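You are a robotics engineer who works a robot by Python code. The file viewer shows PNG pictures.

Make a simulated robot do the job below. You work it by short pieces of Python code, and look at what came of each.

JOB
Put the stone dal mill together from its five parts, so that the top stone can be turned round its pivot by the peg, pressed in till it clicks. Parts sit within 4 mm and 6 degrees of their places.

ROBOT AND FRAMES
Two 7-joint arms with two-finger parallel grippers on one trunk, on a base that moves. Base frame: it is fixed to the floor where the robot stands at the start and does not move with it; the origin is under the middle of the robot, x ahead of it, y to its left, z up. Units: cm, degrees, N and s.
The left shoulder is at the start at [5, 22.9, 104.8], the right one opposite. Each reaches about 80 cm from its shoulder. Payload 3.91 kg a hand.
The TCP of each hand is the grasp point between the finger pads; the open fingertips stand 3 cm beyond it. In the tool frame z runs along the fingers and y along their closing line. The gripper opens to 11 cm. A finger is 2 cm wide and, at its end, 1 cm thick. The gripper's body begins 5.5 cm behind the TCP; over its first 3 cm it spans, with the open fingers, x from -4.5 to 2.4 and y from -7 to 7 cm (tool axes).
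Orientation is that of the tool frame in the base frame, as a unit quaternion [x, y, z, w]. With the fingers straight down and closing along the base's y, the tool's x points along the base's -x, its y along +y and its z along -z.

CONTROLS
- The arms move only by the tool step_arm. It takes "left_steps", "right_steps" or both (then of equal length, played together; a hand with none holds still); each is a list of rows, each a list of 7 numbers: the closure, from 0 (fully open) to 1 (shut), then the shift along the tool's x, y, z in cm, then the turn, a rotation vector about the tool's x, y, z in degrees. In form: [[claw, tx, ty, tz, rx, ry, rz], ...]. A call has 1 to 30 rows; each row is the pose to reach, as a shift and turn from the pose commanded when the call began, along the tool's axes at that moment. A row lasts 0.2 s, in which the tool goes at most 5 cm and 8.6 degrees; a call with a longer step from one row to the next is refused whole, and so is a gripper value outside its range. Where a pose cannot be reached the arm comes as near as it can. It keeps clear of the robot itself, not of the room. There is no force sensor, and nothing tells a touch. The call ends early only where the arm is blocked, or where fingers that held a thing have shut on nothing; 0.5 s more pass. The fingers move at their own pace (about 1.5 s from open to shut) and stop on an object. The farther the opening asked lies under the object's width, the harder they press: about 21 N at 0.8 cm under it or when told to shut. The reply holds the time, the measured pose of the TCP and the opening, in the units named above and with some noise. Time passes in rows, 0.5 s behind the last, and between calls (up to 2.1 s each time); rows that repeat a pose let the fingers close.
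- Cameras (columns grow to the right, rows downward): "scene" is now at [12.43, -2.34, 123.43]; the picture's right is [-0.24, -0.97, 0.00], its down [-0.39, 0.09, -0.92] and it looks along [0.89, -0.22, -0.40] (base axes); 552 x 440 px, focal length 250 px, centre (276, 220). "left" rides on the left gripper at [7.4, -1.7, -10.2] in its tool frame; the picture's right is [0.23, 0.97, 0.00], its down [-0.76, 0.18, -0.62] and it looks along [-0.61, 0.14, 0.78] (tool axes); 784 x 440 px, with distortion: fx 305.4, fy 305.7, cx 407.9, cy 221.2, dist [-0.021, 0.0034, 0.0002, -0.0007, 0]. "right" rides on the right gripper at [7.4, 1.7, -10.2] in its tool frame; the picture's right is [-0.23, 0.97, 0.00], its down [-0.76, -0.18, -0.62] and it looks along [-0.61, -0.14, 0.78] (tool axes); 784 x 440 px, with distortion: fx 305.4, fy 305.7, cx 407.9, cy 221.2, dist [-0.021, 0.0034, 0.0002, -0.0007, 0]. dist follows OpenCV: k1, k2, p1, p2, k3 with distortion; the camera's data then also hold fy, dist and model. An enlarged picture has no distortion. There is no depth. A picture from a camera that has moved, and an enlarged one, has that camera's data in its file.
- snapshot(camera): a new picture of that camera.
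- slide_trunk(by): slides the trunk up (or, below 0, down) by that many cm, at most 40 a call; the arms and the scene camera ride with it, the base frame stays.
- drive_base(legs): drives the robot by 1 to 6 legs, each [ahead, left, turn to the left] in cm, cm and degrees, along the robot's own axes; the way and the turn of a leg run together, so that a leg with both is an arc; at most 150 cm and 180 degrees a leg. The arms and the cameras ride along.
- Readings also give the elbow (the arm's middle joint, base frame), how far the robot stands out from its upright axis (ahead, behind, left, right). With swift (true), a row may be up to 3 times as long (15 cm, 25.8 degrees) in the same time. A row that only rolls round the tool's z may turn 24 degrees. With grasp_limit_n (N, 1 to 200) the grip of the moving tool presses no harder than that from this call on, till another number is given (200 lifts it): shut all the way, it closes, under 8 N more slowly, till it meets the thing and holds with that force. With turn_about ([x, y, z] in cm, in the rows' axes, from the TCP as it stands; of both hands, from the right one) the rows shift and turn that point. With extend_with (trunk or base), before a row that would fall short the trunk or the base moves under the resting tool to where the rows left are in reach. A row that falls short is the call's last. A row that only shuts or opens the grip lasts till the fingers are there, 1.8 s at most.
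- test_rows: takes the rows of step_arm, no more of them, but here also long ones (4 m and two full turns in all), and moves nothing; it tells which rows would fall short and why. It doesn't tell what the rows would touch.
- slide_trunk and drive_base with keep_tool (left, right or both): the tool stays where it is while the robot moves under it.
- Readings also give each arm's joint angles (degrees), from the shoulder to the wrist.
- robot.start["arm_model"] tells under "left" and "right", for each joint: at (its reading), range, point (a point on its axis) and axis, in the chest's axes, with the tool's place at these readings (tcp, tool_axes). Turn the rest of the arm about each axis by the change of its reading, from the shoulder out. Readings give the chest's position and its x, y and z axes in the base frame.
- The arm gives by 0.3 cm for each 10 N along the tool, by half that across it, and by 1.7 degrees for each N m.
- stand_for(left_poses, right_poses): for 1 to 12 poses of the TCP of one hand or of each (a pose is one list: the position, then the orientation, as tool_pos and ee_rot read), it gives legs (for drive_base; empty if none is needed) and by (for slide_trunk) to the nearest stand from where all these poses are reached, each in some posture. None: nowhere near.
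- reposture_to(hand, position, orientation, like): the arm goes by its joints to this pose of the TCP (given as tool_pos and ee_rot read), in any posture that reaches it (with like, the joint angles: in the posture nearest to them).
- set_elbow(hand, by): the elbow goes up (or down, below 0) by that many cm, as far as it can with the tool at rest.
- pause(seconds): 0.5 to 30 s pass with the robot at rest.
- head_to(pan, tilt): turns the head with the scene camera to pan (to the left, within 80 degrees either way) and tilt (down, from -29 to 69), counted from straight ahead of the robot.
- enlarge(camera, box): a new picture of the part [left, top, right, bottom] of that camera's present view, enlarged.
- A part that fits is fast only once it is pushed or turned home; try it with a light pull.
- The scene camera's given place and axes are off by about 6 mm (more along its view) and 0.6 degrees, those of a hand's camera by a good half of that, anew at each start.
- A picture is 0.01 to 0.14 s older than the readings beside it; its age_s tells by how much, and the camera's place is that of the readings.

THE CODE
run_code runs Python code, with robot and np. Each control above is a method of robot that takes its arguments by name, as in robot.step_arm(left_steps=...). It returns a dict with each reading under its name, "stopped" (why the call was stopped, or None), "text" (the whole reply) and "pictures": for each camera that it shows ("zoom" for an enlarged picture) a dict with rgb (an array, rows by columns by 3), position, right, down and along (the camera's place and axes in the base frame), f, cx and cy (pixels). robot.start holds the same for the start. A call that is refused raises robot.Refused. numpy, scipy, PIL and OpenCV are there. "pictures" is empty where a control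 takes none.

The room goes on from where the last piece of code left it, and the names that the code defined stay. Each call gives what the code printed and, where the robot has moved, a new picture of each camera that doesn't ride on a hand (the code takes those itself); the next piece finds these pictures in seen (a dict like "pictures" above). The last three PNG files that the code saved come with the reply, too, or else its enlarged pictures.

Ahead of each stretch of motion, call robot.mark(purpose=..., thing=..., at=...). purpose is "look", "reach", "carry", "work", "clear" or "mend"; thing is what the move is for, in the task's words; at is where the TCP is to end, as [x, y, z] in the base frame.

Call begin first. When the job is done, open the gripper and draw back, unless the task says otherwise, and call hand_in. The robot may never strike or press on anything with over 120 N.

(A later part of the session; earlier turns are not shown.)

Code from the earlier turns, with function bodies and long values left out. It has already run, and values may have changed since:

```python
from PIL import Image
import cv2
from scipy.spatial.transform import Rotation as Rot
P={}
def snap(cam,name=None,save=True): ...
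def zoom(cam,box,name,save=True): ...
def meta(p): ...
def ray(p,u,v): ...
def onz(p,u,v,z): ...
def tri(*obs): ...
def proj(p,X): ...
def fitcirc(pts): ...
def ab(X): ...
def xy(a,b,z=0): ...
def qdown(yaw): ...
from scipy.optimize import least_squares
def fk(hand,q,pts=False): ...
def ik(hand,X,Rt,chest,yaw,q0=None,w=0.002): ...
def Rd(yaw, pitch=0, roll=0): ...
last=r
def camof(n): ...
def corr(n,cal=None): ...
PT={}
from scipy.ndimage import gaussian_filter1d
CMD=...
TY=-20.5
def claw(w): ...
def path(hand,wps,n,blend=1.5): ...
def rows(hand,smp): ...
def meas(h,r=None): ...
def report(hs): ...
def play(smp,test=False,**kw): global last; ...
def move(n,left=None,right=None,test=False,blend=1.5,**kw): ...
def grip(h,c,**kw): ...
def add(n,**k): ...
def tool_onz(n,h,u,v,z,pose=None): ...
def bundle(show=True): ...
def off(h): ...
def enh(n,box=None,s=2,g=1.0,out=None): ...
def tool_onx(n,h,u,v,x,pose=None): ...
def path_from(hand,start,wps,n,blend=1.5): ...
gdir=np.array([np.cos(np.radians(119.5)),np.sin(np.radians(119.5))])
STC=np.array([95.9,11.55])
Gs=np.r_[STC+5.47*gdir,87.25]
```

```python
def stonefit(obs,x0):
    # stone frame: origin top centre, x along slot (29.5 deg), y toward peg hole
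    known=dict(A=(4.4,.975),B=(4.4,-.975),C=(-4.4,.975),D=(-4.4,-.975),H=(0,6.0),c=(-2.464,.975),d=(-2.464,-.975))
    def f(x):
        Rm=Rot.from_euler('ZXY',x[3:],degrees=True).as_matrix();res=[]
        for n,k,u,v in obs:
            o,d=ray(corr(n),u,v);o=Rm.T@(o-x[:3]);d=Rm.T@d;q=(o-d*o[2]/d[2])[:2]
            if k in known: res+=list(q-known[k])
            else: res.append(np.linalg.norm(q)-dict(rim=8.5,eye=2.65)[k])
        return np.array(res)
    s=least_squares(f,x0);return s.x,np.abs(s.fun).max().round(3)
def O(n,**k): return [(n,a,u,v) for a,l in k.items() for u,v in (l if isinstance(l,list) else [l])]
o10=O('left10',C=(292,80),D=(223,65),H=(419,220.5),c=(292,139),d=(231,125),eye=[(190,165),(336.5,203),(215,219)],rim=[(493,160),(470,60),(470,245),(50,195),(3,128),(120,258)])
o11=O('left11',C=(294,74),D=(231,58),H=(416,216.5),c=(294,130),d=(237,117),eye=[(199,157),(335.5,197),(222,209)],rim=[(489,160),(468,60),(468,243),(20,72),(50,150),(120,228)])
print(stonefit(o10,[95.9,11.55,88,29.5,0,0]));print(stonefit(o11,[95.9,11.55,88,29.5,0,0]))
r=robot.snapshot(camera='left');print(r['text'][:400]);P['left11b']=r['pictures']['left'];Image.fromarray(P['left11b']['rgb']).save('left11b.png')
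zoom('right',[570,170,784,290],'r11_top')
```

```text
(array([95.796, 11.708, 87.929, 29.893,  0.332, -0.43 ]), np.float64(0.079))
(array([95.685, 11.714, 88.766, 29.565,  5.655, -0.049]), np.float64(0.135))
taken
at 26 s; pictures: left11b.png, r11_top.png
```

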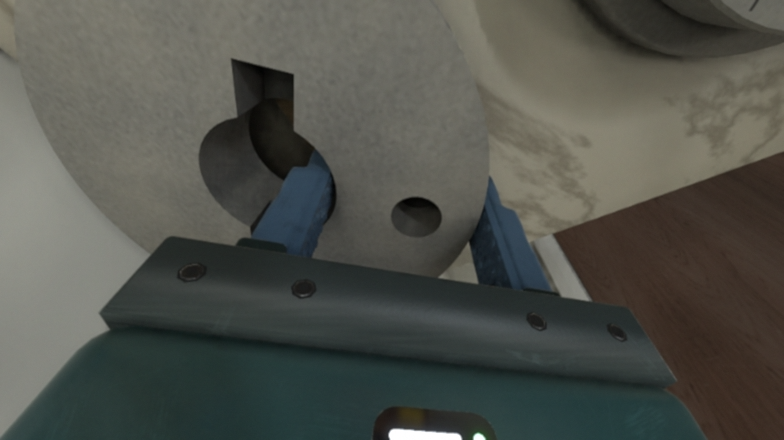

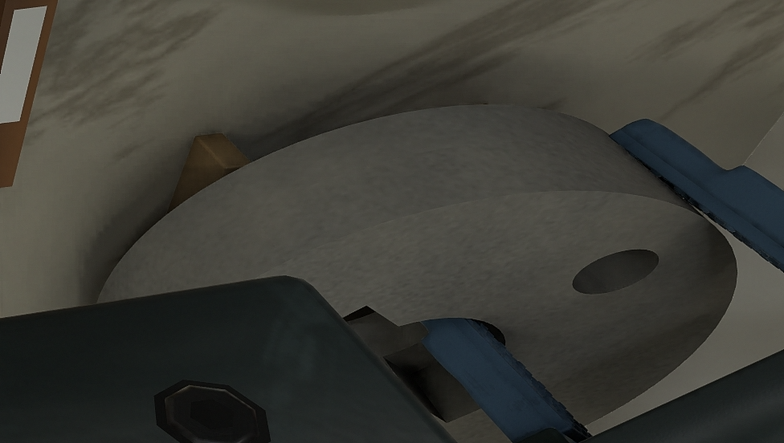

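```python
move(4,left=[(CMD['left']['p']+[0,0,1.2],None,None)])
snap('left','left12'); zoom('scene',[205,135,330,235],'s12_top')
```

```text
t 27.5 stopped None chest [34.96, 30.15, 104.79]
left [93.24 16.44 90.94] err [-0.131  0.135 -0.05 ] rot err [0.69 0.54 0.05] open 6.28 q [102.0, 6.6, -106.0, 48.2, -71.3, 88.2, -91.0] elb [76.48, 41.18, 110.82]
at 27 s; pictures: scene, left12.png, s12_top.png
```

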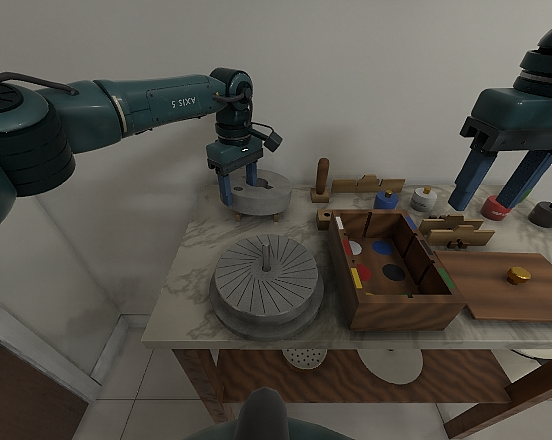

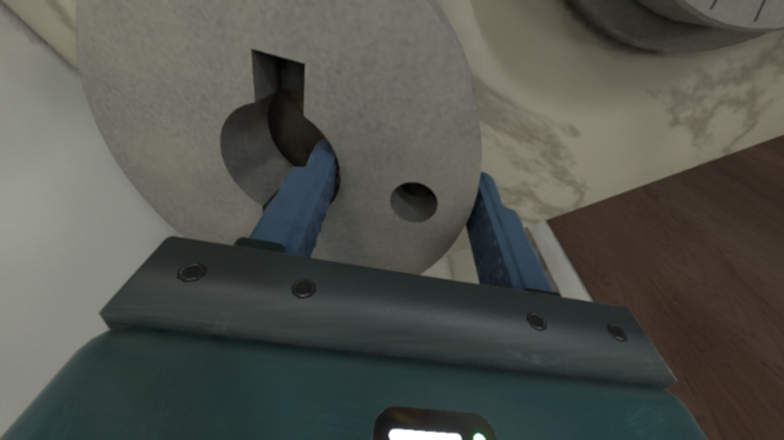

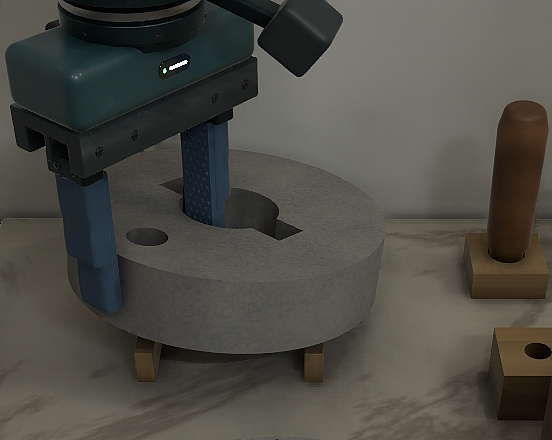

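```python
o12=O('left12',C=(305,64),D=(251,49),H=(414,201.5),c=(304,114),d=(255,102),eye=[(220.5,140),(340.5,180),(240,189)],rim=[(481,150),(462,60),(460,236),(76,30),(90,100),(150,210)])
print(stonefit(o12,[95.9,11.55,88,29.5,0,0]))
robot.mark(purpose='mend',thing='top stone',at=[93.2,16.4,88.3])
move(6,left=[(CMD['left']['p']+[0,0,-2.8],None,None)])
snap('left','left13'); zoom('scene',[205,135,330,235],'s13_top')
```

```text
(array([95.761, 11.701, 89.21 , 30.826,  9.852, -2.884]), np.float64(0.106))
t 28.9 stopped None chest [34.69, 30.26, 104.88]
left [93.21 16.47 89.2 ] err [-0.161  0.165  1.01 ] rot err [-0.28  0.16  0.05] open 5.96 q [100.4, 7.6, -106.2, 49.8, -72.4, 85.5, -90.4] elb [76.75, 41.59, 110.12]
at 29 s; pictures: scene, left13.png, s13_top.png
```

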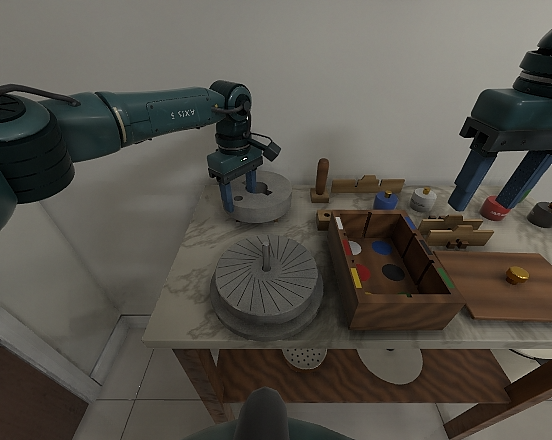

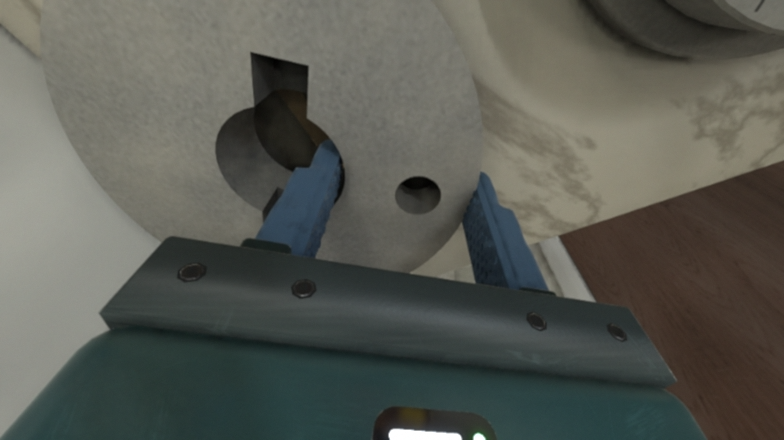

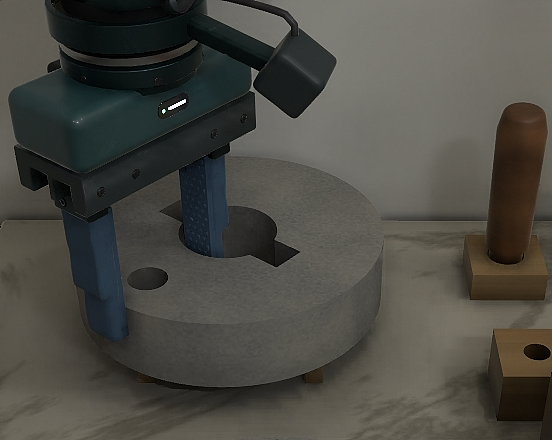

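```python
o13=O('left13',C=(308,66),D=(250,52),H=(418,195),c=(307,117),d=(253,105),eye=[(216,145),(345,180),(238,196)],rim=[(484,145),(465,60),(460,232),(41,50),(65,132),(130,213)])
x13,e=stonefit(o13,[95.9,11.55,88,29.5,0,0]);print(x13,e,ab(x13[:3]))
Cs=np.array([96.0,11.72])
for u,v in [(163,349),(185,349),(363,349),(385,349)]:
    X=onz(corr('s3_top'),u,v,81.9);d=ab(X)[:2]-ab(Cs);print('batten',ab(X),np.hypot(*d).round(2),np.degrees(np.arctan2(d[1],d[0])).round(0))
print('table back',ab(onz(corr('s3_top'),40,156,81.9)))
print('box',[ab(onz(corr('scene3'),u,v,89.7)).round(1) for u,v in [(331,209),(356,304),(466,304),(407,209)]])
def boxd(X,lo,hi):
    d=np.maximum(np.maximum(np.array(lo)-X,X-np.array(hi)),0);return np.linalg.norm(d,axis=1)
def handdist(hand,p,Rm,w,pts):
    X=(pts-p)@Rm;s=1 if hand=='right' else -1
    B={'f1':([-1,w/2,-5.5],[1,w/2+1.5,3]),'f2':([-1,-w/2-1.5,-5.5],[1,-w/2,3]),'body':([-4.5,-7,-8.5],[2.4,7,-5.5]),'body2':([-5,-7,-11],[3,7,-8.5]),'wrist':([-5.5,-5.5,-24],[5.5,5.5,-11]),'cam':([5,s*1.7-2.5,-13.5],[11,s*1.7+2.5,-8])}
    d={k:boxd(X,*b).min() for k,b in B.items()};k=min(d,key=d.get);return k,round(float(d[k]),1)
def cyl(c,r,z0,z1): return np.array([[c[0]+r*np.cos(t),c[1]+r*np.sin(t),z] for t in np.linspace(0,6.28,60) for z in np.linspace(z0,z1,12)])
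def tbox(a0,a1,b0,b1,z0,z1): return np.array([xy(a,b,z) for a in np.linspace(a0,a1,25) for b in np.linspace(b0,b1,15) for z in (z0,(z0+z1)/2,z1)])
ENV={'peg':cyl(PT['pegtop'],1.4,84,93.1),'box':tbox(53,74.5,12,28.9,82,89.7),'pst':tbox(76.9,80.9,26.6,30.6,82,84.9),'gst':tbox(87.6,92,26.4,30.8,82,83.8),'base':cyl(PT['socket'],8.5,82,86.93),'piv':cyl(PT['socket'],.6,87,92.7)}
def cradle(C,zb,az,phi,w,L=0.7,out=0.0):
    Rm=Rd(az+TY,-phi);u=np.array([np.cos(np.radians(az+TY)),np.sin(np.radians(az+TY)),0])
    Xc=np.r_[C[:2],zb]+u*(np.sqrt(8.5**2-(w/2)**2)+out)
    return Xc-Rm@np.array([0.95,0,3-L]),Rm
chest=np.array(last['chest position'])
for hand,az in [('left',90),('left',95),('left',100),('right',-100),('right',-105),('right',-110),('right',-115)]:
  for phi in (22,28):
    p,Rm=cradle(Cs,83.93,az,phi,8,out=0.8)
    print(hand,az,phi,{k:handdist(hand,p,Rm,8,v) for k,v in ENV.items() if handdist(hand,p,Rm,8,v)[1]<5})
    p,Rm=cradle(Cs,94,az,phi,8);print('    up',*ik(hand,p,Rm,chest,-20.1))
    p,Rm=cradle(PT['socket'],86.93,az,phi,8,out=1);print('    pl',*ik(hand,p,Rm,chest,-20.1),handdist(hand,p,Rm,8,ENV['box']))
```

```text
[95.622 11.872 87.998 30.031  0.947  0.106] 0.112 [85.409 44.608 87.998]
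batten [80.063 49.691 81.9  ] 7.68 138.0
batten [80.061 48.691 81.9  ] 7.06 145.0
batten [80.045 40.597 81.9  ] 7.02 -145.0
batten [80.043 39.596 81.9  ] 7.64 -139.0
table back [96.771 58.472 81.9  ]
box [array([74.6, 29.1, 89.7]), array([53.1, 29.4, 89.7]), array([53.1, 14.5, 89.7]), array([74.6, 13.7, 89.7])]
left 90 22 {}
    up [100.  13. -96.  32. -61.  89. -70.] 0.0 26.0
    pl [ 91.  50. -88. 117. -79.  72. -24.] 0.0 27.0 ('cam', 19.1)
left 90 28 {}
    up [ 98.  16. -94.  33. -58.  87. -72.] 0.0 28.0
    pl [ 85.  53. -84. 117. -78.  69. -28.] 0.0 27.0 ('cam', 20.6)
left 95 22 {}
    up [100.  18. -95.  42. -63.  85. -61.] 0.0 30.0
    pl [ 90.  51. -88. 120. -82.  71. -17.] 0.0 24.0 ('cam', 19.1)
left 95 28 {}
    up [ 98.  21. -92.  44. -60.  83. -62.] 0.0 32.0
    pl [ 84.  55. -83. 121. -82.  68. -20.] 0.0 23.0 ('cam', 20.5)
left 100 22 {}
    up [100.  21. -94.  50. -65.  82. -52.] 0.0 33.0
    pl [ 90.  52. -87. 124. -85.  71.  -9.] 0.0 20.0 ('cam', 19.0)
left 100 28 {}
    up [ 98.  25. -91.  53. -63.  79. -53.] 0.0 36.0
    pl [ 84.  56. -82. 125. -85.  67. -12.] 0.0 19.0 ('f1', 20.0)
right -100 22 {'peg': ('body', 0.0), 'box': ('body', 1.7), 'pst': ('f2', 3.8), 'gst': ('f1', 2.5)}
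    up [100.  12. -93.  47. -67.  81. -46.] 0.0 34.0
    pl [ 91.  48. -88. 123. -87.  70.  -4.] 0.0 21.0 ('f1', 0.5)
right -100 28 {'peg': ('body', 0.0), 'box': ('body', 1.4), 'pst': ('body', 3.4), 'gst': ('f1', 2.3)}
    up [ 97.  16. -89.  51. -66.  77. -46.] 0.0 38.0
    pl [ 85.  52. -83. 125. -88.  66.  -7.] 0.0 19.0 ('f1', 0.0)
right -105 22 {'peg': ('body', 0.0), 'box': ('body', 1.5), 'pst': ('body', 4.2), 'gst': ('f1', 2.2)}
    up [100.  15. -92.  53. -70.  78. -37.] 0.0 37.0
    pl [ 91.  48. -88. 126. -89.  70.   4.] 0.0 18.0 ('f1', 0.2)
right -105 28 {'peg': ('body', 0.0), 'box': ('body', 0.5), 'pst': ('body', 3.4), 'gst': ('f1', 2.0)}
    up [ 97.  19. -88.  58. -70.  74. -37.] 0.0 41.0
    pl [ 85.  52. -83. 128. -92.  66.   2.] 0.0 16.0 ('f1', 0.0)
right -110 22 {'peg': ('body', 0.7), 'box': ('body', 2.0), 'pst': ('body', 4.2), 'gst': ('f1', 2.1)}
    up [100.  17. -91.  59. -73.  77. -28.] 0.0 38.0
    pl [ 91.  48. -88. 129. -92.  70.  12.] 0.0 15.0 ('f1', 0.0)
right -110 28 {'peg': ('body', 0.7), 'box': ('body', 1.0), 'pst': ('body', 3.4), 'gst': ('f1', 1.9)}
    up [ 97.  21. -87.  64. -74.  72. -28.] 0.0 43.0
    pl [ 85.  52. -84. 132. -96.  66.  11.] 0.0 12.0 ('f1', 0.0)
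right -115 22 {'peg': ('body', 1.9), 'box': ('body', 2.3), 'pst': ('body', 4.2), 'gst': ('f1', 2.3)}
    up [100.  19. -91.  64. -75.  75. -20.] 0.0 40.0
    pl [ 93.  47. -90. 132. -95.  69.  21.] 0.0 12.0 ('f1', 0.2)
right -115 28 {'peg': ('body', 1.9), 'box': ('body2', 1.0), 'pst': ('body', 3.4), 'gst': ('f1', 2.3)}
    up [ 97.  23. -87.  69. -77.  71. -19.] 0.0 44.0
    pl [  86.   51.  -85.  134. -100.   67.   20.] 0.0 10.0 ('f1', 0.0)
at 29 s; pictures: none, as the robot has not moved
```

```python
PHI=24;WC=10.0;AZ={'left':90,'right':-115}
CC={'left':np.array([95.7,11.85]),'right':np.array([96.0,11.85])}
ENV['box']=tbox(53,74.6,13.5,29.4,82,89.7)
ENV['stone']=np.r_[cyl([95.85,11.85],8.5,83.93,87.93),cyl([95.85,11.85],7,87.9,87.93),cyl([95.85,11.85],5.5,87.9,87.93),cyl([95.85,11.85],4,87.9,87.93),cyl([95.85,11.85],2.65,83.93,87.93)]
def handpts(hand,p,Rm,w):
    s=1 if hand=='right' else -1;out=[]
    for lo,hi in [([-1,w/2,-5.5],[1,w/2+1.5,3]),([-1,-w/2-1.5,-5.5],[1,-w/2,3]),([-4.5,-7,-11],[2.4,7,-5.5]),([-5.5,-5.5,-24],[5.5,5.5,-11]),([5,s*1.7-2.5,-13.5],[11,s*1.7+2.5,-8])]:
        out.append(np.stack(np.meshgrid(*[np.linspace(lo[k],hi[k],5) for k in range(3)]),-1).reshape(-1,3))
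    return np.concatenate(out)@Rm.T+p
def check(smp,skip=(),step=1):
    n=len(next(iter(smp.values())))
    for i in range(0,n,step):
        st={h:(smp[h][i] if h in smp else (CMD[h]['p'],CMD[h]['R'],CMD[h]['c'])) for h in ['left','right']};line=[]
        for h in smp:
            p,Rm,c=st[h];d={k:handdist(h,p,Rm,11*(1-c),v) for k,v in ENV.items() if k not in skip};k=min(d,key=lambda k:d[k][1]);line.append((h[0],ab(p).round(1).tolist(),k,d[k]))
        p,Rm,c=st['left'];q,Rq,cq=st['right']
        print(i,line,'hands',handdist('left',p,Rm,11*(1-c),handpts('right',q,Rq,11*(1-cq))))
def hold(s,n): return s+[s[-1]]*(n-len(s))
c=CMD['left']
pre=[(c['p']+[0,0,0.6],c['R'],claw(8.2)),(c['p']+[0,0,0.8],c['R'],claw(8.2)),(c['p']+[0,0,1.0],c['R'],claw(8.2))]
pl1,Rl=cradle(CC['left'],91.5,AZ['left'],PHI,WC,0.9,1.1);pl2,_=cradle(CC['left'],85.0,AZ['left'],PHI,WC,0.9,1.0)
sL=hold(pre+path_from('left',pre[-1],[(c['p']+[0,0,6],None,claw(8.2)),(pl1,Rl,claw(WC)),(pl2,Rl,None)],19,blend=1.2),30)
pr1,Rr=cradle(CC['right'],94.0,AZ['right'],PHI,WC,0.9,0.9);pr2,_=cradle(CC['right'],85.0,AZ['right'],PHI,WC,0.9,0.9)
sR=path('right',[(pr1,Rr,claw(WC)),(pr2,Rr,None)],30,blend=2)
check({'left':sL,'right':sR})
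play({'left':sL,'right':sR},test=True)
```

```text
0 [('l', [81.7, 48.0, 88.8], 'stone', ('f1', 0.7)), ('r', [60.1, 14.1, 104.0], 'box', ('f1', 11.3))] hands ('cam', 22.0)
1 [('l', [81.7, 48.0, 89.0], 'stone', ('f1', 0.7)), ('r', [60.3, 14.3, 103.9], 'box', ('f1', 11.2))] hands ('cam', 21.6)
2 [('l', [81.7, 48.0, 89.2], 'stone', ('f1', 0.7)), ('r', [60.6, 14.6, 103.8], 'box', ('f1', 11.1))] hands ('cam', 21.0)
3 [('l', [81.7, 48.0, 89.4], 'stone', ('f1', 0.7)), ('r', [61.1, 15.1, 103.6], 'box', ('f2', 10.9))] hands ('cam', 20.2)
4 [('l', [81.7, 48.0, 90.2], 'stone', ('f1', 0.7)), ('r', [61.7, 15.7, 103.4], 'box', ('f2', 10.6))] hands ('cam', 19.2)
5 [('l', [81.7, 48.0, 91.4], 'stone', ('f1', 0.9)), ('r', [62.4, 16.4, 103.1], 'box', ('f2', 10.2))] hands ('cam', 17.9)
6 [('l', [81.8, 48.0, 93.0], 'stone', ('f1', 2.2)), ('r', [63.2, 17.2, 102.8], 'box', ('f2', 9.8))] hands ('cam', 16.7)
7 [('l', [81.9, 48.2, 94.0], 'stone', ('f1', 3.1)), ('r', [64.1, 18.2, 102.4], 'box', ('f2', 9.3))] hands ('cam', 16.2)
8 [('l', [82.2, 48.8, 94.0], 'stone', ('f2', 3.1)), ('r', [65.1, 19.2, 102.0], 'box', ('f2', 8.9))] hands ('cam', 16.6)
9 [('l', [82.6, 49.5, 93.9], 'stone', ('f1', 3.1)), ('r', [66.2, 20.3, 101.6], 'box', ('f2', 8.4))] hands ('cam', 17.1)
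10 [('l', [83.1, 50.2, 93.8], 'stone', ('f2', 2.9)), ('r', [67.3, 21.4, 101.1], 'box', ('f2', 7.9))] hands ('cam', 17.0)
11 [('l', [83.5, 50.9, 93.6], 'stone', ('f2', 2.8)), ('r', [68.5, 22.7, 100.7], 'box', ('f2', 7.3))] hands ('cam', 16.6)
12 [('l', [84.0, 51.7, 93.5], 'stone', ('f2', 2.6)), ('r', [69.8, 23.9, 100.2], 'box', ('f2', 6.8))] hands ('cam', 16.4)
13 [('l', [84.4, 52.5, 93.4], 'stone', ('f2', 2.5)), ('r', [71.1, 25.2, 99.7], 'box', ('f2', 6.2))] hands ('cam', 16.3)
14 [('l', [84.8, 53.2, 93.2], 'stone', ('f2', 2.3)), ('r', [72.3, 26.5, 99.2], 'box', ('f2', 5.7))] hands ('cam', 16.4)
15 [('l', [85.2, 53.8, 93.1], 'stone', ('f2', 2.4)), ('r', [73.6, 27.9, 98.7], 'box', ('f2', 5.2))] hands ('cam', 15.2)
16 [('l', [85.5, 54.2, 92.3], 'stone', ('f2', 1.9)), ('r', [74.9, 29.2, 98.2], 'box', ('f2', 4.8))] hands ('cam', 13.9)
17 [('l', [85.5, 54.3, 90.4], 'stone', ('f2', 0.4)), ('r', [76.2, 30.4, 97.7], 'box', ('f2', 4.4))] hands ('cam', 12.6)
18 [('l', [85.5, 54.2, 88.8], 'stone', ('f2', 0.4)), ('r', [77.4, 31.6, 97.2], 'box', ('f2', 4.6))] hands ('cam', 11.6)
19 [('l', [85.5, 54.2, 87.5], 'stone', ('f2', 0.4)), ('r', [78.5, 32.8, 96.8], 'peg', ('f1', 4.7))] hands ('cam', 11.0)
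20 [('l', [85.5, 54.2, 86.8], 'stone', ('f2', 0.4)), ('r', [79.6, 33.9, 96.4], 'peg', ('f1', 4.2))] hands ('cam', 10.3)
21 [('l', [85.5, 54.2, 86.5], 'stone', ('f2', 0.4)), ('r', [80.6, 34.9, 96.0], 'peg', ('f1', 3.8))] hands ('cam', 9.3)
22 [('l', [85.5, 54.2, 86.5], 'stone', ('f2', 0.4)), ('r', [81.4, 35.7, 95.2], 'peg', ('f1', 3.6))] hands ('cam', 8.3)
23 [('l', [85.5, 54.2, 86.5], 'stone', ('f2', 0.4)), ('r', [81.7, 36.0, 93.6], 'stone', ('f2', 3.1))] hands ('cam', 7.3)
24 [('l', [85.5, 54.2, 86.5], 'stone', ('f2', 0.4)), ('r', [81.8, 36.1, 91.6], 'stone', ('f2', 1.4))] hands ('cam', 6.5)
25 [('l', [85.5, 54.2, 86.5], 'stone', ('f2', 0.4)), ('r', [81.8, 36.1, 89.8], 'stone', ('f2', 0.3))] hands ('cam', 5.8)
26 [('l', [85.5, 54.2, 86.5], 'stone', ('f2', 0.4)), ('r', [81.8, 36.1, 88.4], 'stone', ('f2', 0.3))] hands ('cam', 5.2)
27 [('l', [85.5, 54.2, 86.5], 'stone', ('f2', 0.4)), ('r', [81.8, 36.1, 87.4], 'stone', ('f2', 0.3))] hands ('cam', 4.9)
28 [('l', [85.5, 54.2, 86.5], 'stone', ('f2', 0.4)), ('r', [81.8, 36.1, 86.7], 'stone', ('f2', 0.3))] hands ('cam', 4.9)
29 [('l', [85.5, 54.2, 86.5], 'stone', ('f2', 0.4)), ('r', [81.8, 36.1, 86.5], 'stone', ('f2', 0.3))] hands ('cam', 4.9)
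every row is in reach
at 29 s; pictures: scene
```

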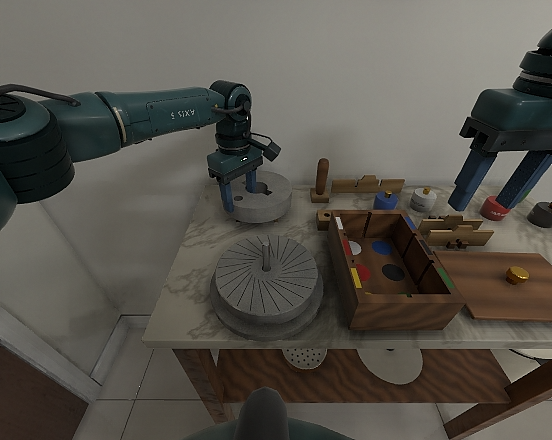

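```python
pl1,Rl=cradle(CC['left'],90.8,AZ['left'],PHI,WC,0.9,1.1)
sL=hold(pre+path_from('left',pre[-1],[(c['p']+[0,0,5.2],None,claw(8.2)),(pl1,Rl,claw(11))],17,blend=1.0),24)
pr1,Rr=cradle(CC['right'],91.0,AZ['right'],PHI,WC,0.9,0.9)
sR=path('right',[(pr1,Rr,claw(11))],24)
check({'left':sL,'right':sR},step=3)
robot.mark(purpose='reach',thing='top stone',at=[float(v) for v in cradle(CC['left'],83.93,AZ['left'],PHI,WC,0.9)[0]])
play({'left':sL,'right':sR})
snap('left','left14');snap('right','right14');zoom('scene',[195,125,345,245],'s14_top')
```

```text
0 [('l', [81.7, 48.0, 88.8], 'stone', ('f1', 0.7)), ('r', [60.1, 14.1, 104.0], 'box', ('f1', 11.3))] hands ('cam', 21.9)
3 [('l', [81.7, 48.0, 89.4], 'stone', ('f1', 0.7)), ('r', [61.5, 15.5, 103.2], 'box', ('f2', 10.5))] hands ('cam', 19.6)
6 [('l', [81.8, 48.0, 92.8], 'stone', ('f1', 2.0)), ('r', [64.3, 18.3, 101.8], 'box', ('f2', 8.7))] hands ('cam', 15.6)
9 [('l', [82.7, 49.6, 93.1], 'stone', ('f2', 2.3)), ('r', [68.1, 22.2, 99.8], 'box', ('f2', 6.4))] hands ('cam', 14.8)
12 [('l', [83.9, 51.6, 92.8], 'stone', ('f2', 1.9)), ('r', [72.3, 26.5, 97.5], 'box', ('f2', 4.0))] hands ('cam', 13.0)
15 [('l', [84.9, 53.3, 92.5], 'stone', ('f2', 1.7)), ('r', [76.3, 30.6, 95.4], 'box', ('f2', 2.1))] hands ('cam', 9.0)
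18 [('l', [85.5, 54.2, 92.3], 'stone', ('f2', 2.1)), ('r', [79.5, 33.8, 93.7], 'peg', ('f1', 3.4))] hands ('cam', 7.4)
21 [('l', [85.5, 54.3, 92.3], 'stone', ('f2', 2.2)), ('r', [81.4, 35.7, 92.7], 'peg', ('f1', 2.6))] hands ('cam', 5.3)
t 34.0 stopped None chest [34.79, 30.23, 104.84]
left [98.91 21.   92.38] err [-0.186  0.068  0.048] rot err [ 0.2  -0.01 -0.15] open 10.75 q [98.3, 17.5, -100.5, 39.6, -56.5, 82.6, -70.2] elb [78.1, 46.65, 108.76]
right [89.35  5.17 92.42] err [ 0.123 -0.024 -0.112] rot err [ 0.17 -0.15  0.24] open 10.9 q [107.4, 18.8, -111.4, 67.4, -59.1, 60.1, -23.8] elb [55.7, -10.7, 112.69]
at 34 s; pictures: scene, left14.png, right14.png, s14_top.png
```

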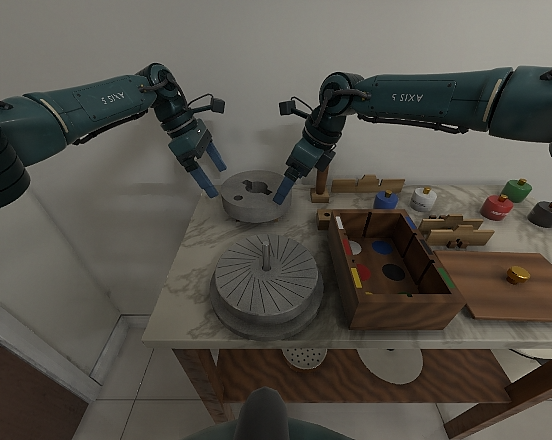

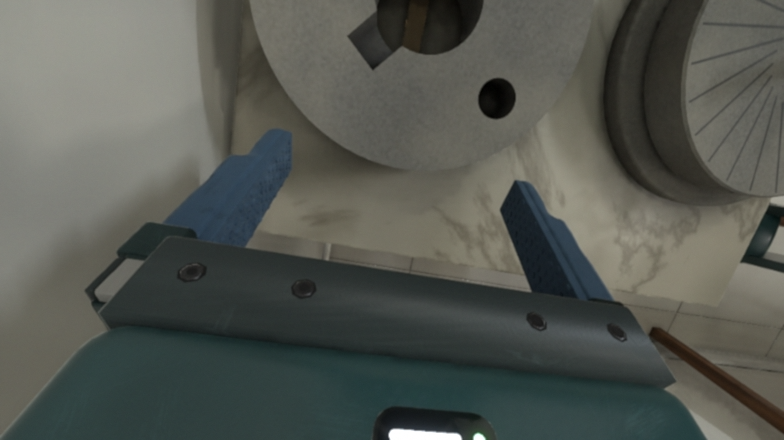

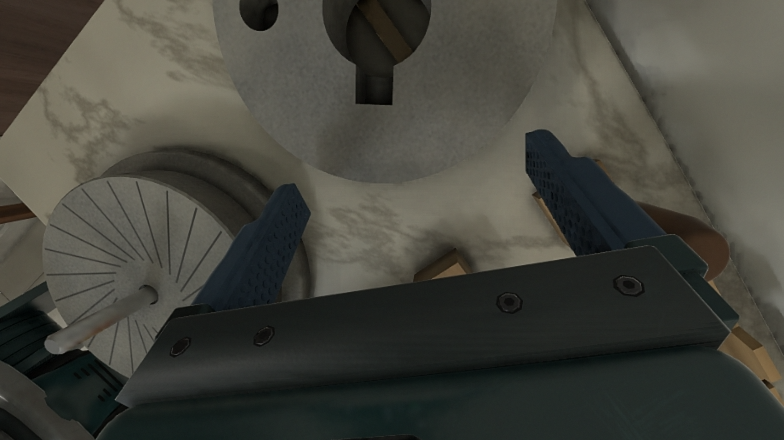

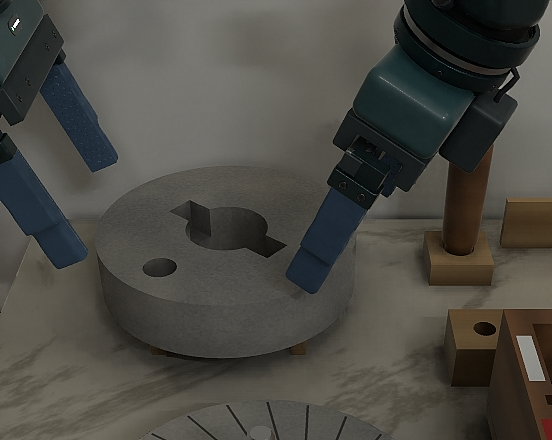

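```python
def edgepts(n,X,nrm,span=0.45,thr=4):
    """refine projected 3D points X along 3D directions nrm to the strongest image edge"""
    p=corr(n);im=cv2.GaussianBlur(P[n]['rgb'].astype(np.float32),(0,0),0.8);out=[]
    from scipy.ndimage import map_coordinates
    for x,d in zip(X,nrm):
        s=np.linspace(-span,span,61);uv=proj(p,x+s[:,None]*d)
        if uv.min()<2 or uv[:,0].max()>im.shape[1]-2 or uv[:,1].max()>im.shape[0]-2: continue
        v=np.stack([map_coordinates(im[...,k],[uv[:,1],uv[:,0]],order=1) for k in range(3)],1)
        g=np.linalg.norm(gaussian_filter1d(v,2,axis=0,order=1),axis=1)/np.linalg.norm(uv[1]-uv[0]);i=g.argmax()
        if g[i]>thr and 2<i<58: out.append(tuple(uv[i]))
    return out
def circle_edges(n,x,r,span=0.45,thr=4,dz=0,N=72):
    Rm=Rot.from_euler('ZXY',x[3:],degrees=True).as_matrix();t=np.linspace(0,2*np.pi,N,endpoint=False)
    d=np.c_[np.cos(t),np.sin(t),0*t]@Rm.T
    return edgepts(n,x[:3]+r*d+dz*Rm[:,2],d,span,thr)
def robcirc(n,uvs,z):
    pts=np.array([onz(corr(n),u,v,z) for u,v in uvs])[:,:2];c,r,_=fitcirc(pts)
    s=least_squares(lambda x:np.linalg.norm(pts-x[:2],axis=1)-x[2],np.r_[c,r],loss='cauchy',f_scale=0.03)
    return s.x,int((np.abs(s.fun)<0.06).sum()),len(pts)
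oL=O('left14',A=(374,70),B=(347,36),H=(497,98.5),eye=[(430,55),(480,15)],rim=[(251,10),(275,74),(330,138),(420,170),(500,152),(570,78),(593,10)])
oR=O('right14',C=(356,103.5),D=(393,105),H=(258.5,11),c=(356,64),d=(394,65),eye=[(323,15),(431,15)],rim=[(213,10),(232,80),(290,152),(380,183),(470,162),(535,88),(556,10)])
for n,o in [('left14',oL),('right14',oR)]:
    x,e=stonefit(o,[95.9,11.8,88,30,0,0]);print(n,x,e)
    print('  rim',robcirc(n,circle_edges(n,x,8.5),87.93))
print('scene rim',robcirc('s14_top',circle_edges('s14_top',np.array([95.9,11.85,87.93,30,0,0]),8.5,thr=2),87.93))
for uv in [(118,158),(95,171),(88,255),(57,268),(286,276),(311,293)]:
    h='left' if uv[0]<200 else 'right';p,Rm=meas(h);o,d=ray(corr('s14_top'),*uv);o=Rm.T@(o-p);d=Rm.T@d
    y={(118,158):-5.4,(95,171):-5.4,(88,255):5.4,(57,268):6.2,(286,276):-5.45,(311,293):-6.3}[uv];print(h,o+d*(y-o[1])/d[1])
zoom('left',[470,160,610,239],'l14_tip')
```

```text
left14 [95.753 11.546 88.072 29.644 -0.203 -0.307] 0.057
  rim (array([95.767, 11.478,  8.567]), 25, 25)
right14 [95.882 11.635 88.079 29.908 -0.995 -0.088] 0.195
  rim (array([95.919, 11.699,  8.498]), 25, 27)
scene rim (array([96.086, 11.984,  8.519]), 46, 67)
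left [ 0.949 -5.4    2.572]
left [-1.003 -5.4    2.791]
left [0.431 5.4   3.123]
left [-1.318  6.2    2.774]
right [ 1.277 -5.45   3.848]
right [-0.54  -6.3    3.099]
at 34 s; pictures: l14_tip.png
```

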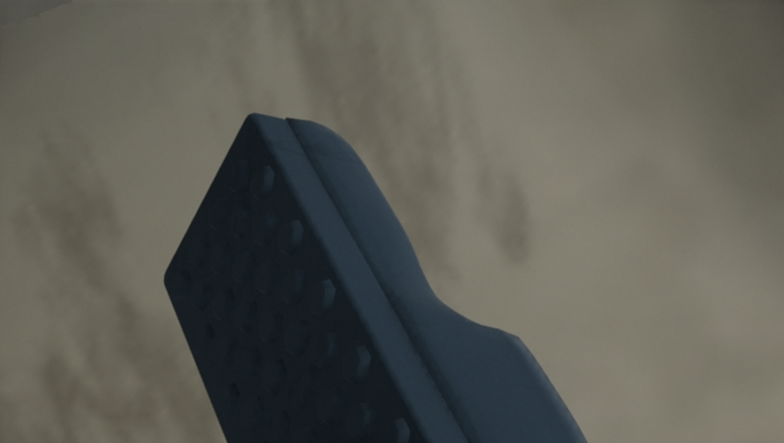

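```python
CC={'left':np.array([95.75,11.53]),'right':np.array([95.91,11.68])};ZB={'left':84.05,'right':83.98}
OFF={'left':np.array([-0.15,0.08,0.0]),'right':np.array([0.12,-0.04,0.0])}
W={}
for h in AZ:
    f=lambda dz,out: cradle(CC[h],ZB[h]+dz,AZ[h],PHI,WC,0.9,out)[0]-OFF[h]
    W[h]=[(f(5.5,0.9),None,0.0),(f(0.5,0.8),None,0.0),(f(0,0.0),None,claw(WC))]
smp={h:path(h,W[h],12,0.3) for h in W}
check(smp,step=2)
play(smp)
snap('left','left15');snap('right','right15');zoom('scene',[200,150,320,246],'s15_top')
```

```text
0 [('l', [85.5, 54.3, 92.2], 'stone', ('f2', 2.1)), ('r', [81.7, 36.1, 92.4], 'stone', ('f2', 2.2))] hands ('cam', 4.9)
2 [('l', [85.7, 53.9, 91.4], 'stone', ('f1', 1.2)), ('r', [81.7, 36.0, 91.5], 'stone', ('f2', 1.4))] hands ('cam', 4.8)
4 [('l', [85.8, 53.8, 89.8], 'stone', ('f1', 0.5)), ('r', [81.6, 35.9, 89.8], 'stone', ('f2', 0.8))] hands ('cam', 4.7)
6 [('l', [85.8, 53.7, 87.9], 'stone', ('f1', 0.5)), ('r', [81.6, 36.0, 87.8], 'stone', ('f2', 0.7))] hands ('cam', 4.6)
8 [('l', [85.8, 53.7, 86.2], 'stone', ('f1', 0.4)), ('r', [81.7, 36.0, 86.2], 'stone', ('f2', 0.7))] hands ('cam', 4.5)
10 [('l', [85.8, 53.0, 85.6], 'stone', ('f1', 0.0)), ('r', [81.9, 36.6, 85.6], 'stone', ('f2', 0.1))] hands ('cam', 3.2)
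t 36.7 stopped None chest [34.79, 30.26, 104.84]
left [98.96 19.96 85.69] err [0.05  0.458 0.108] rot err [ 0.34 -0.13  0.19] open 10.01 q [91.9, 15.8, -100.9, 38.6, -58.3, 76.6, -71.6] elb [78.09, 45.93, 105.51]
right [89.71  5.68 85.55] err [ 0.051 -0.015  0.038] rot err [ 0.28 -0.11  0.26] open 10.15 q [100.6, 17.7, -113.1, 67.0, -62.6, 53.5, -24.0] elb [56.84, -10.48, 109.34]
at 37 s; pictures: scene, left15.png, right15.png, s15_top.png
```

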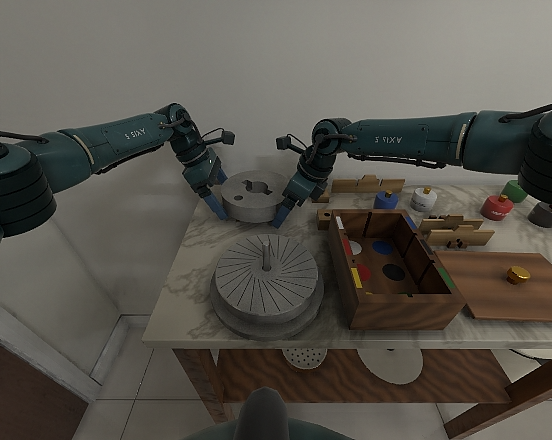

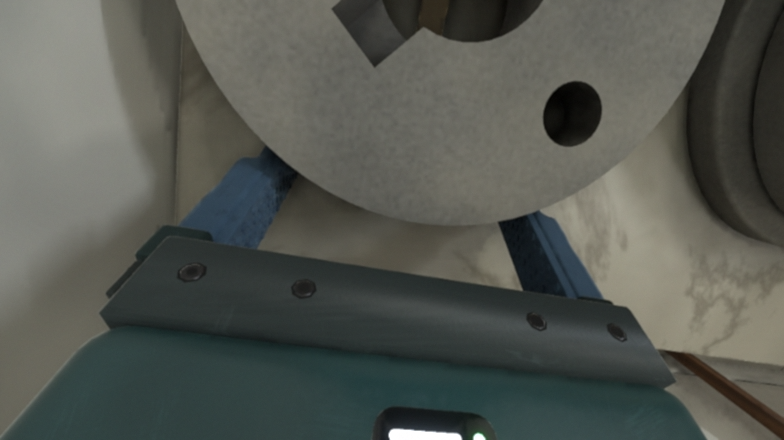

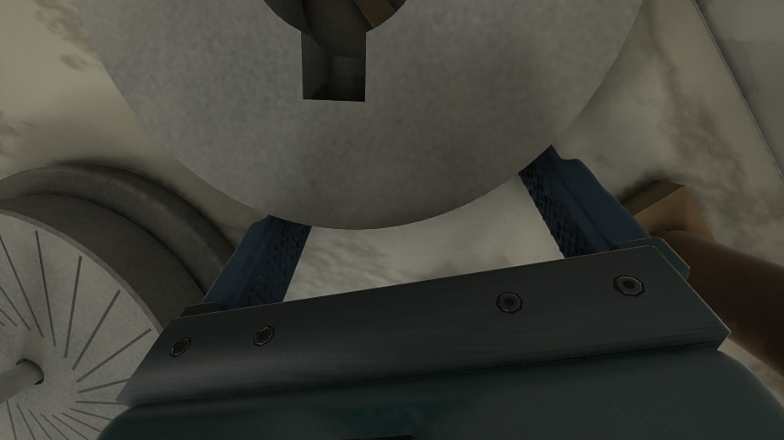

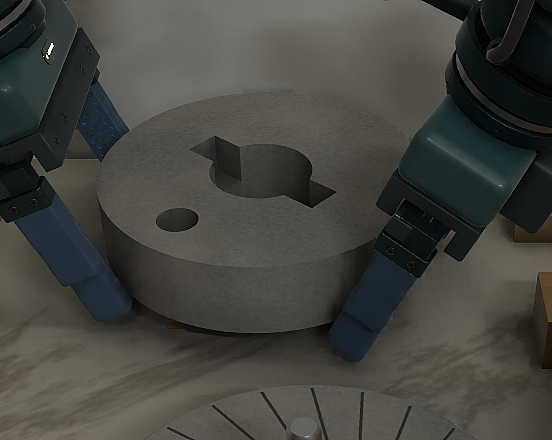

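```python
def gaps(h,x,w):
    p,Rm=meas(h);Rs_=Rot.from_euler('ZXY',x[3:],degrees=True).as_matrix();out=[]
    for s in (1,-1):
        tip=Rs_.T@(p+Rm@np.array([1.0,s*w/2,3.0])-x[:3]);d=Rs_.T@(-Rm[:,2])
        Lq=(-4.0-tip[2])/d[2];q=tip+Lq*d;out.append((round(float(np.hypot(*q[:2])-8.5),2),round(float(Lq),2)))
    return out
oL=O('left15',A=(375,67),B=(331,9),H=(573,114),eye=[(470,42),(520,25)],rim=[(178,10),(223,100),(310,183),(440,225),(560,202),(670,110),(720,10)])
oR=O('right15',C=(303,99),D=(365,101.5),c=(301,31),d=(366,32),eye=[(270,8),(402,5)],rim=[(80,15),(125,105),(230,200),(360,229),(480,198),(585,110),(640,10)])
XS={}
for h,n,o in [('left','left15',oL),('right','right15',oR)]:
    x,e=stonefit(o,[95.9,11.8,88,30,0,0]);print(n,x,e,gaps(h,x,last[h+'_opening']));XS[h]=x
    print('  rim',robcirc(n,circle_edges(n,x,8.5),88.0))
```

```text
left15 [95.793 11.588 87.871 29.74   0.771 -1.083] 0.065 [(0.11, 0.75), (0.18, 0.77)]
  rim (array([95.83 , 11.632,  8.407]), 30, 30)
right15 [95.747 11.828 87.963 29.57  -0.393  1.136] 0.087 [(0.04, 0.98), (-0.1, 0.94)]
  rim (array([95.771, 11.817,  8.472]), 28, 28)
at 37 s; pictures: none, as the robot has not moved
```

```python
us=np.array([np.cos(np.radians(57)),np.sin(np.radians(57)),0])
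def sq():
    u=CMD['left']['p']-CMD['right']['p'];u[2]=0;u/=np.linalg.norm(u)
    print('give L %.2f R %.2f  span %.2f'%((off('left')-OFF['left'])@u,-(off('right')-OFF['right'])@u,np.linalg.norm(meas('left')[0]-meas('right')[0])))
move(5,left=[(CMD['left']['p']-0.7*us+[0,0,-0.12],None,None)],right=[(CMD['right']['p']+0.7*us,None,None)])
sq()
snap('left','left16');snap('right','right16');zoom('scene',[200,150,320,246],'s16_top')
```

```text
t 37.9 stopped None chest [34.81, 30.25, 104.75]
left [99.01 19.68 85.57] err [0.481 0.766 0.108] rot err [ 0.74 -0.39  0.5 ] open 10.06 q [91.8, 15.5, -101.1, 38.6, -58.8, 76.4, -71.0] elb [78.21, 45.62, 105.22]
right [89.8   5.8  85.52] err [-0.24  -0.482  0.008] rot err [-0.37  0.43 -0.11] open 10.11 q [100.5, 16.8, -113.2, 66.1, -62.7, 54.4, -23.6] elb [56.99, -10.31, 109.64]
give L 0.92 R 0.57  span 16.66
at 38 s; pictures: scene, left16.png, right16.png, s16_top.png
```

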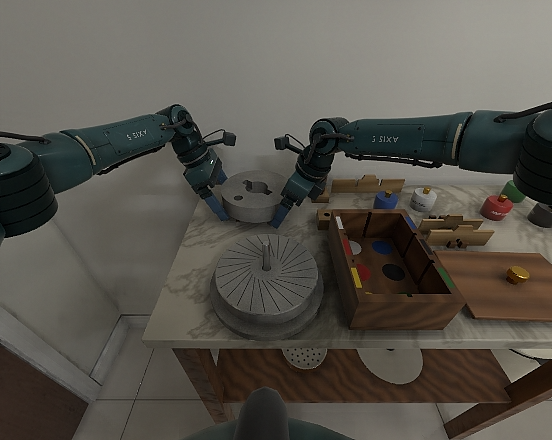

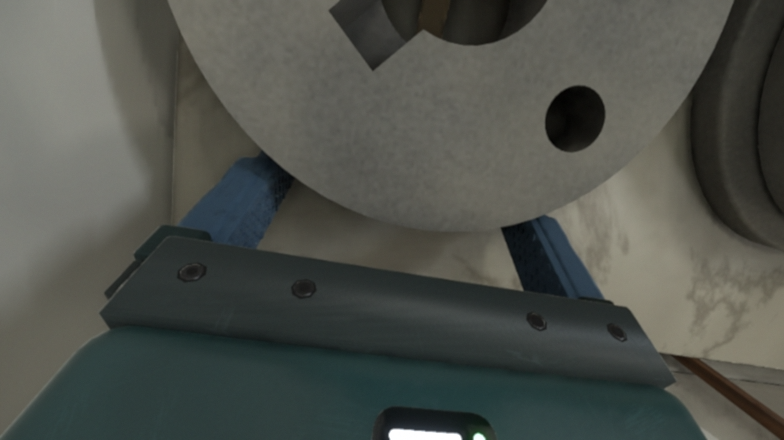

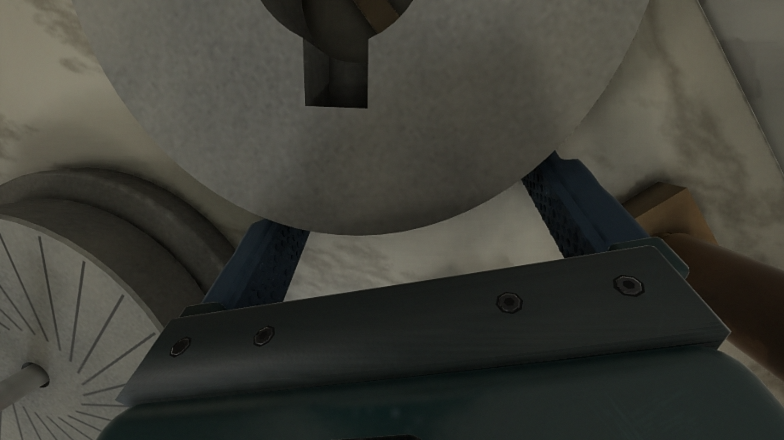

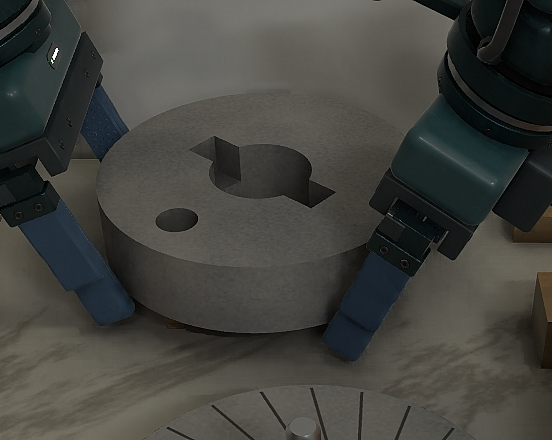

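```python
robot.mark(purpose='carry',thing='top stone',at=[72.0,26.0,88.6])
def both(n,d,**kw): move(n,left=[(CMD['left']['p']+d,None,None)],right=[(CMD['right']['p']+d,None,None)],**kw);sq()
both(6,np.array([0,0,2.0]))
snap('left','left17');snap('right','right17');zoom('scene',[200,150,320,246],'s17_top')
```

```text
t 39.6 stopped None chest [34.9, 30.16, 104.81]
left [98.87 19.54 86.64] err [ 0.341  0.626 -0.822] rot err [1.35 0.19 0.6 ] open 10.12 q [93.1, 15.2, -101.0, 38.6, -58.7, 78.1, -69.9] elb [78.06, 45.27, 105.98]
right [89.81  5.74 86.72] err [-0.23  -0.542 -0.792] rot err [-0.79  1.37  0.03] open 10.11 q [101.8, 16.7, -112.6, 65.6, -62.0, 56.8, -23.6] elb [57.18, -9.61, 109.96]
give L 0.73 R 0.61  span 16.51
at 40 s; pictures: scene, left17.png, right17.png, s17_top.png
```

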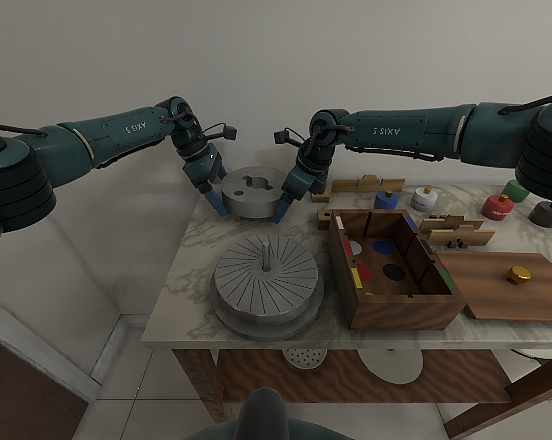

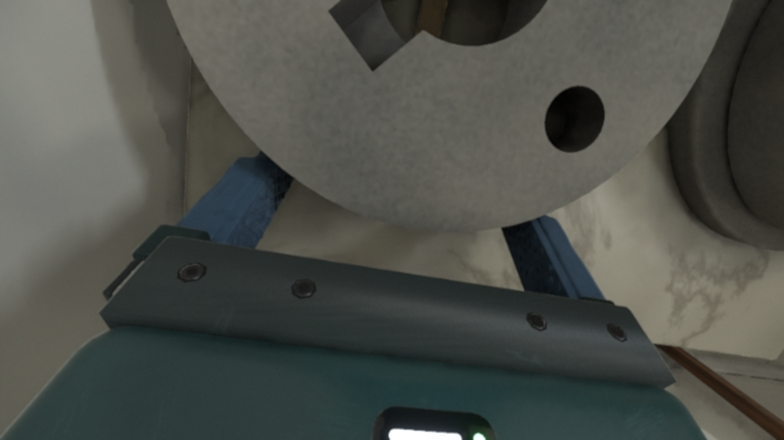

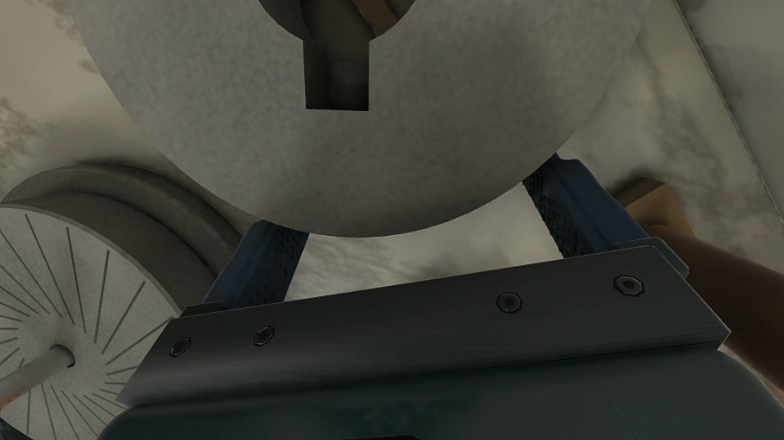

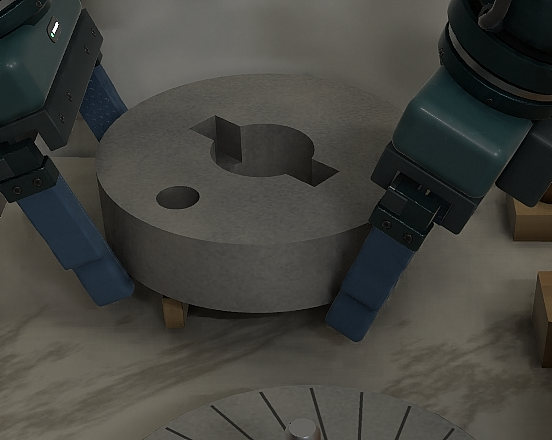

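```python
pL,pR=CMD['left']['p'],CMD['right']['p']
move(13,left=[(pL-0.22*us+[0,0,1.5],None,None),(pL-0.22*us+[-0.6,0.15,8.8],None,None)],right=[(pR+0.22*us+[0,0,1.5],None,None),(pR+0.22*us+[-0.6,0.15,8.8],None,None)],blend=0.4);sq()
snap('left','left18');snap('right','right18');zoom('scene',[185,105,335,225],'s18_top')
```

```text
t 42.5 stopped None chest [34.9, 30.16, 104.83]
left [98.28 19.82 95.39] err [ 0.471  0.94  -0.872] rot err [1.42 0.13 0.77] open 10.14 q [100.9, 15.2, -98.8, 38.2, -57.9, 86.1, -66.7] elb [77.8, 45.7, 110.2]
right [89.46  5.94 95.48] err [-0.1   -0.677 -0.832] rot err [-0.83  1.38 -0.34] open 10.14 q [110.2, 16.7, -110.5, 65.0, -57.7, 65.0, -22.5] elb [56.05, -9.69, 114.6]
give L 1.06 R 0.65  span 16.45
at 43 s; pictures: scene, left18.png, right18.png, s18_top.png
```

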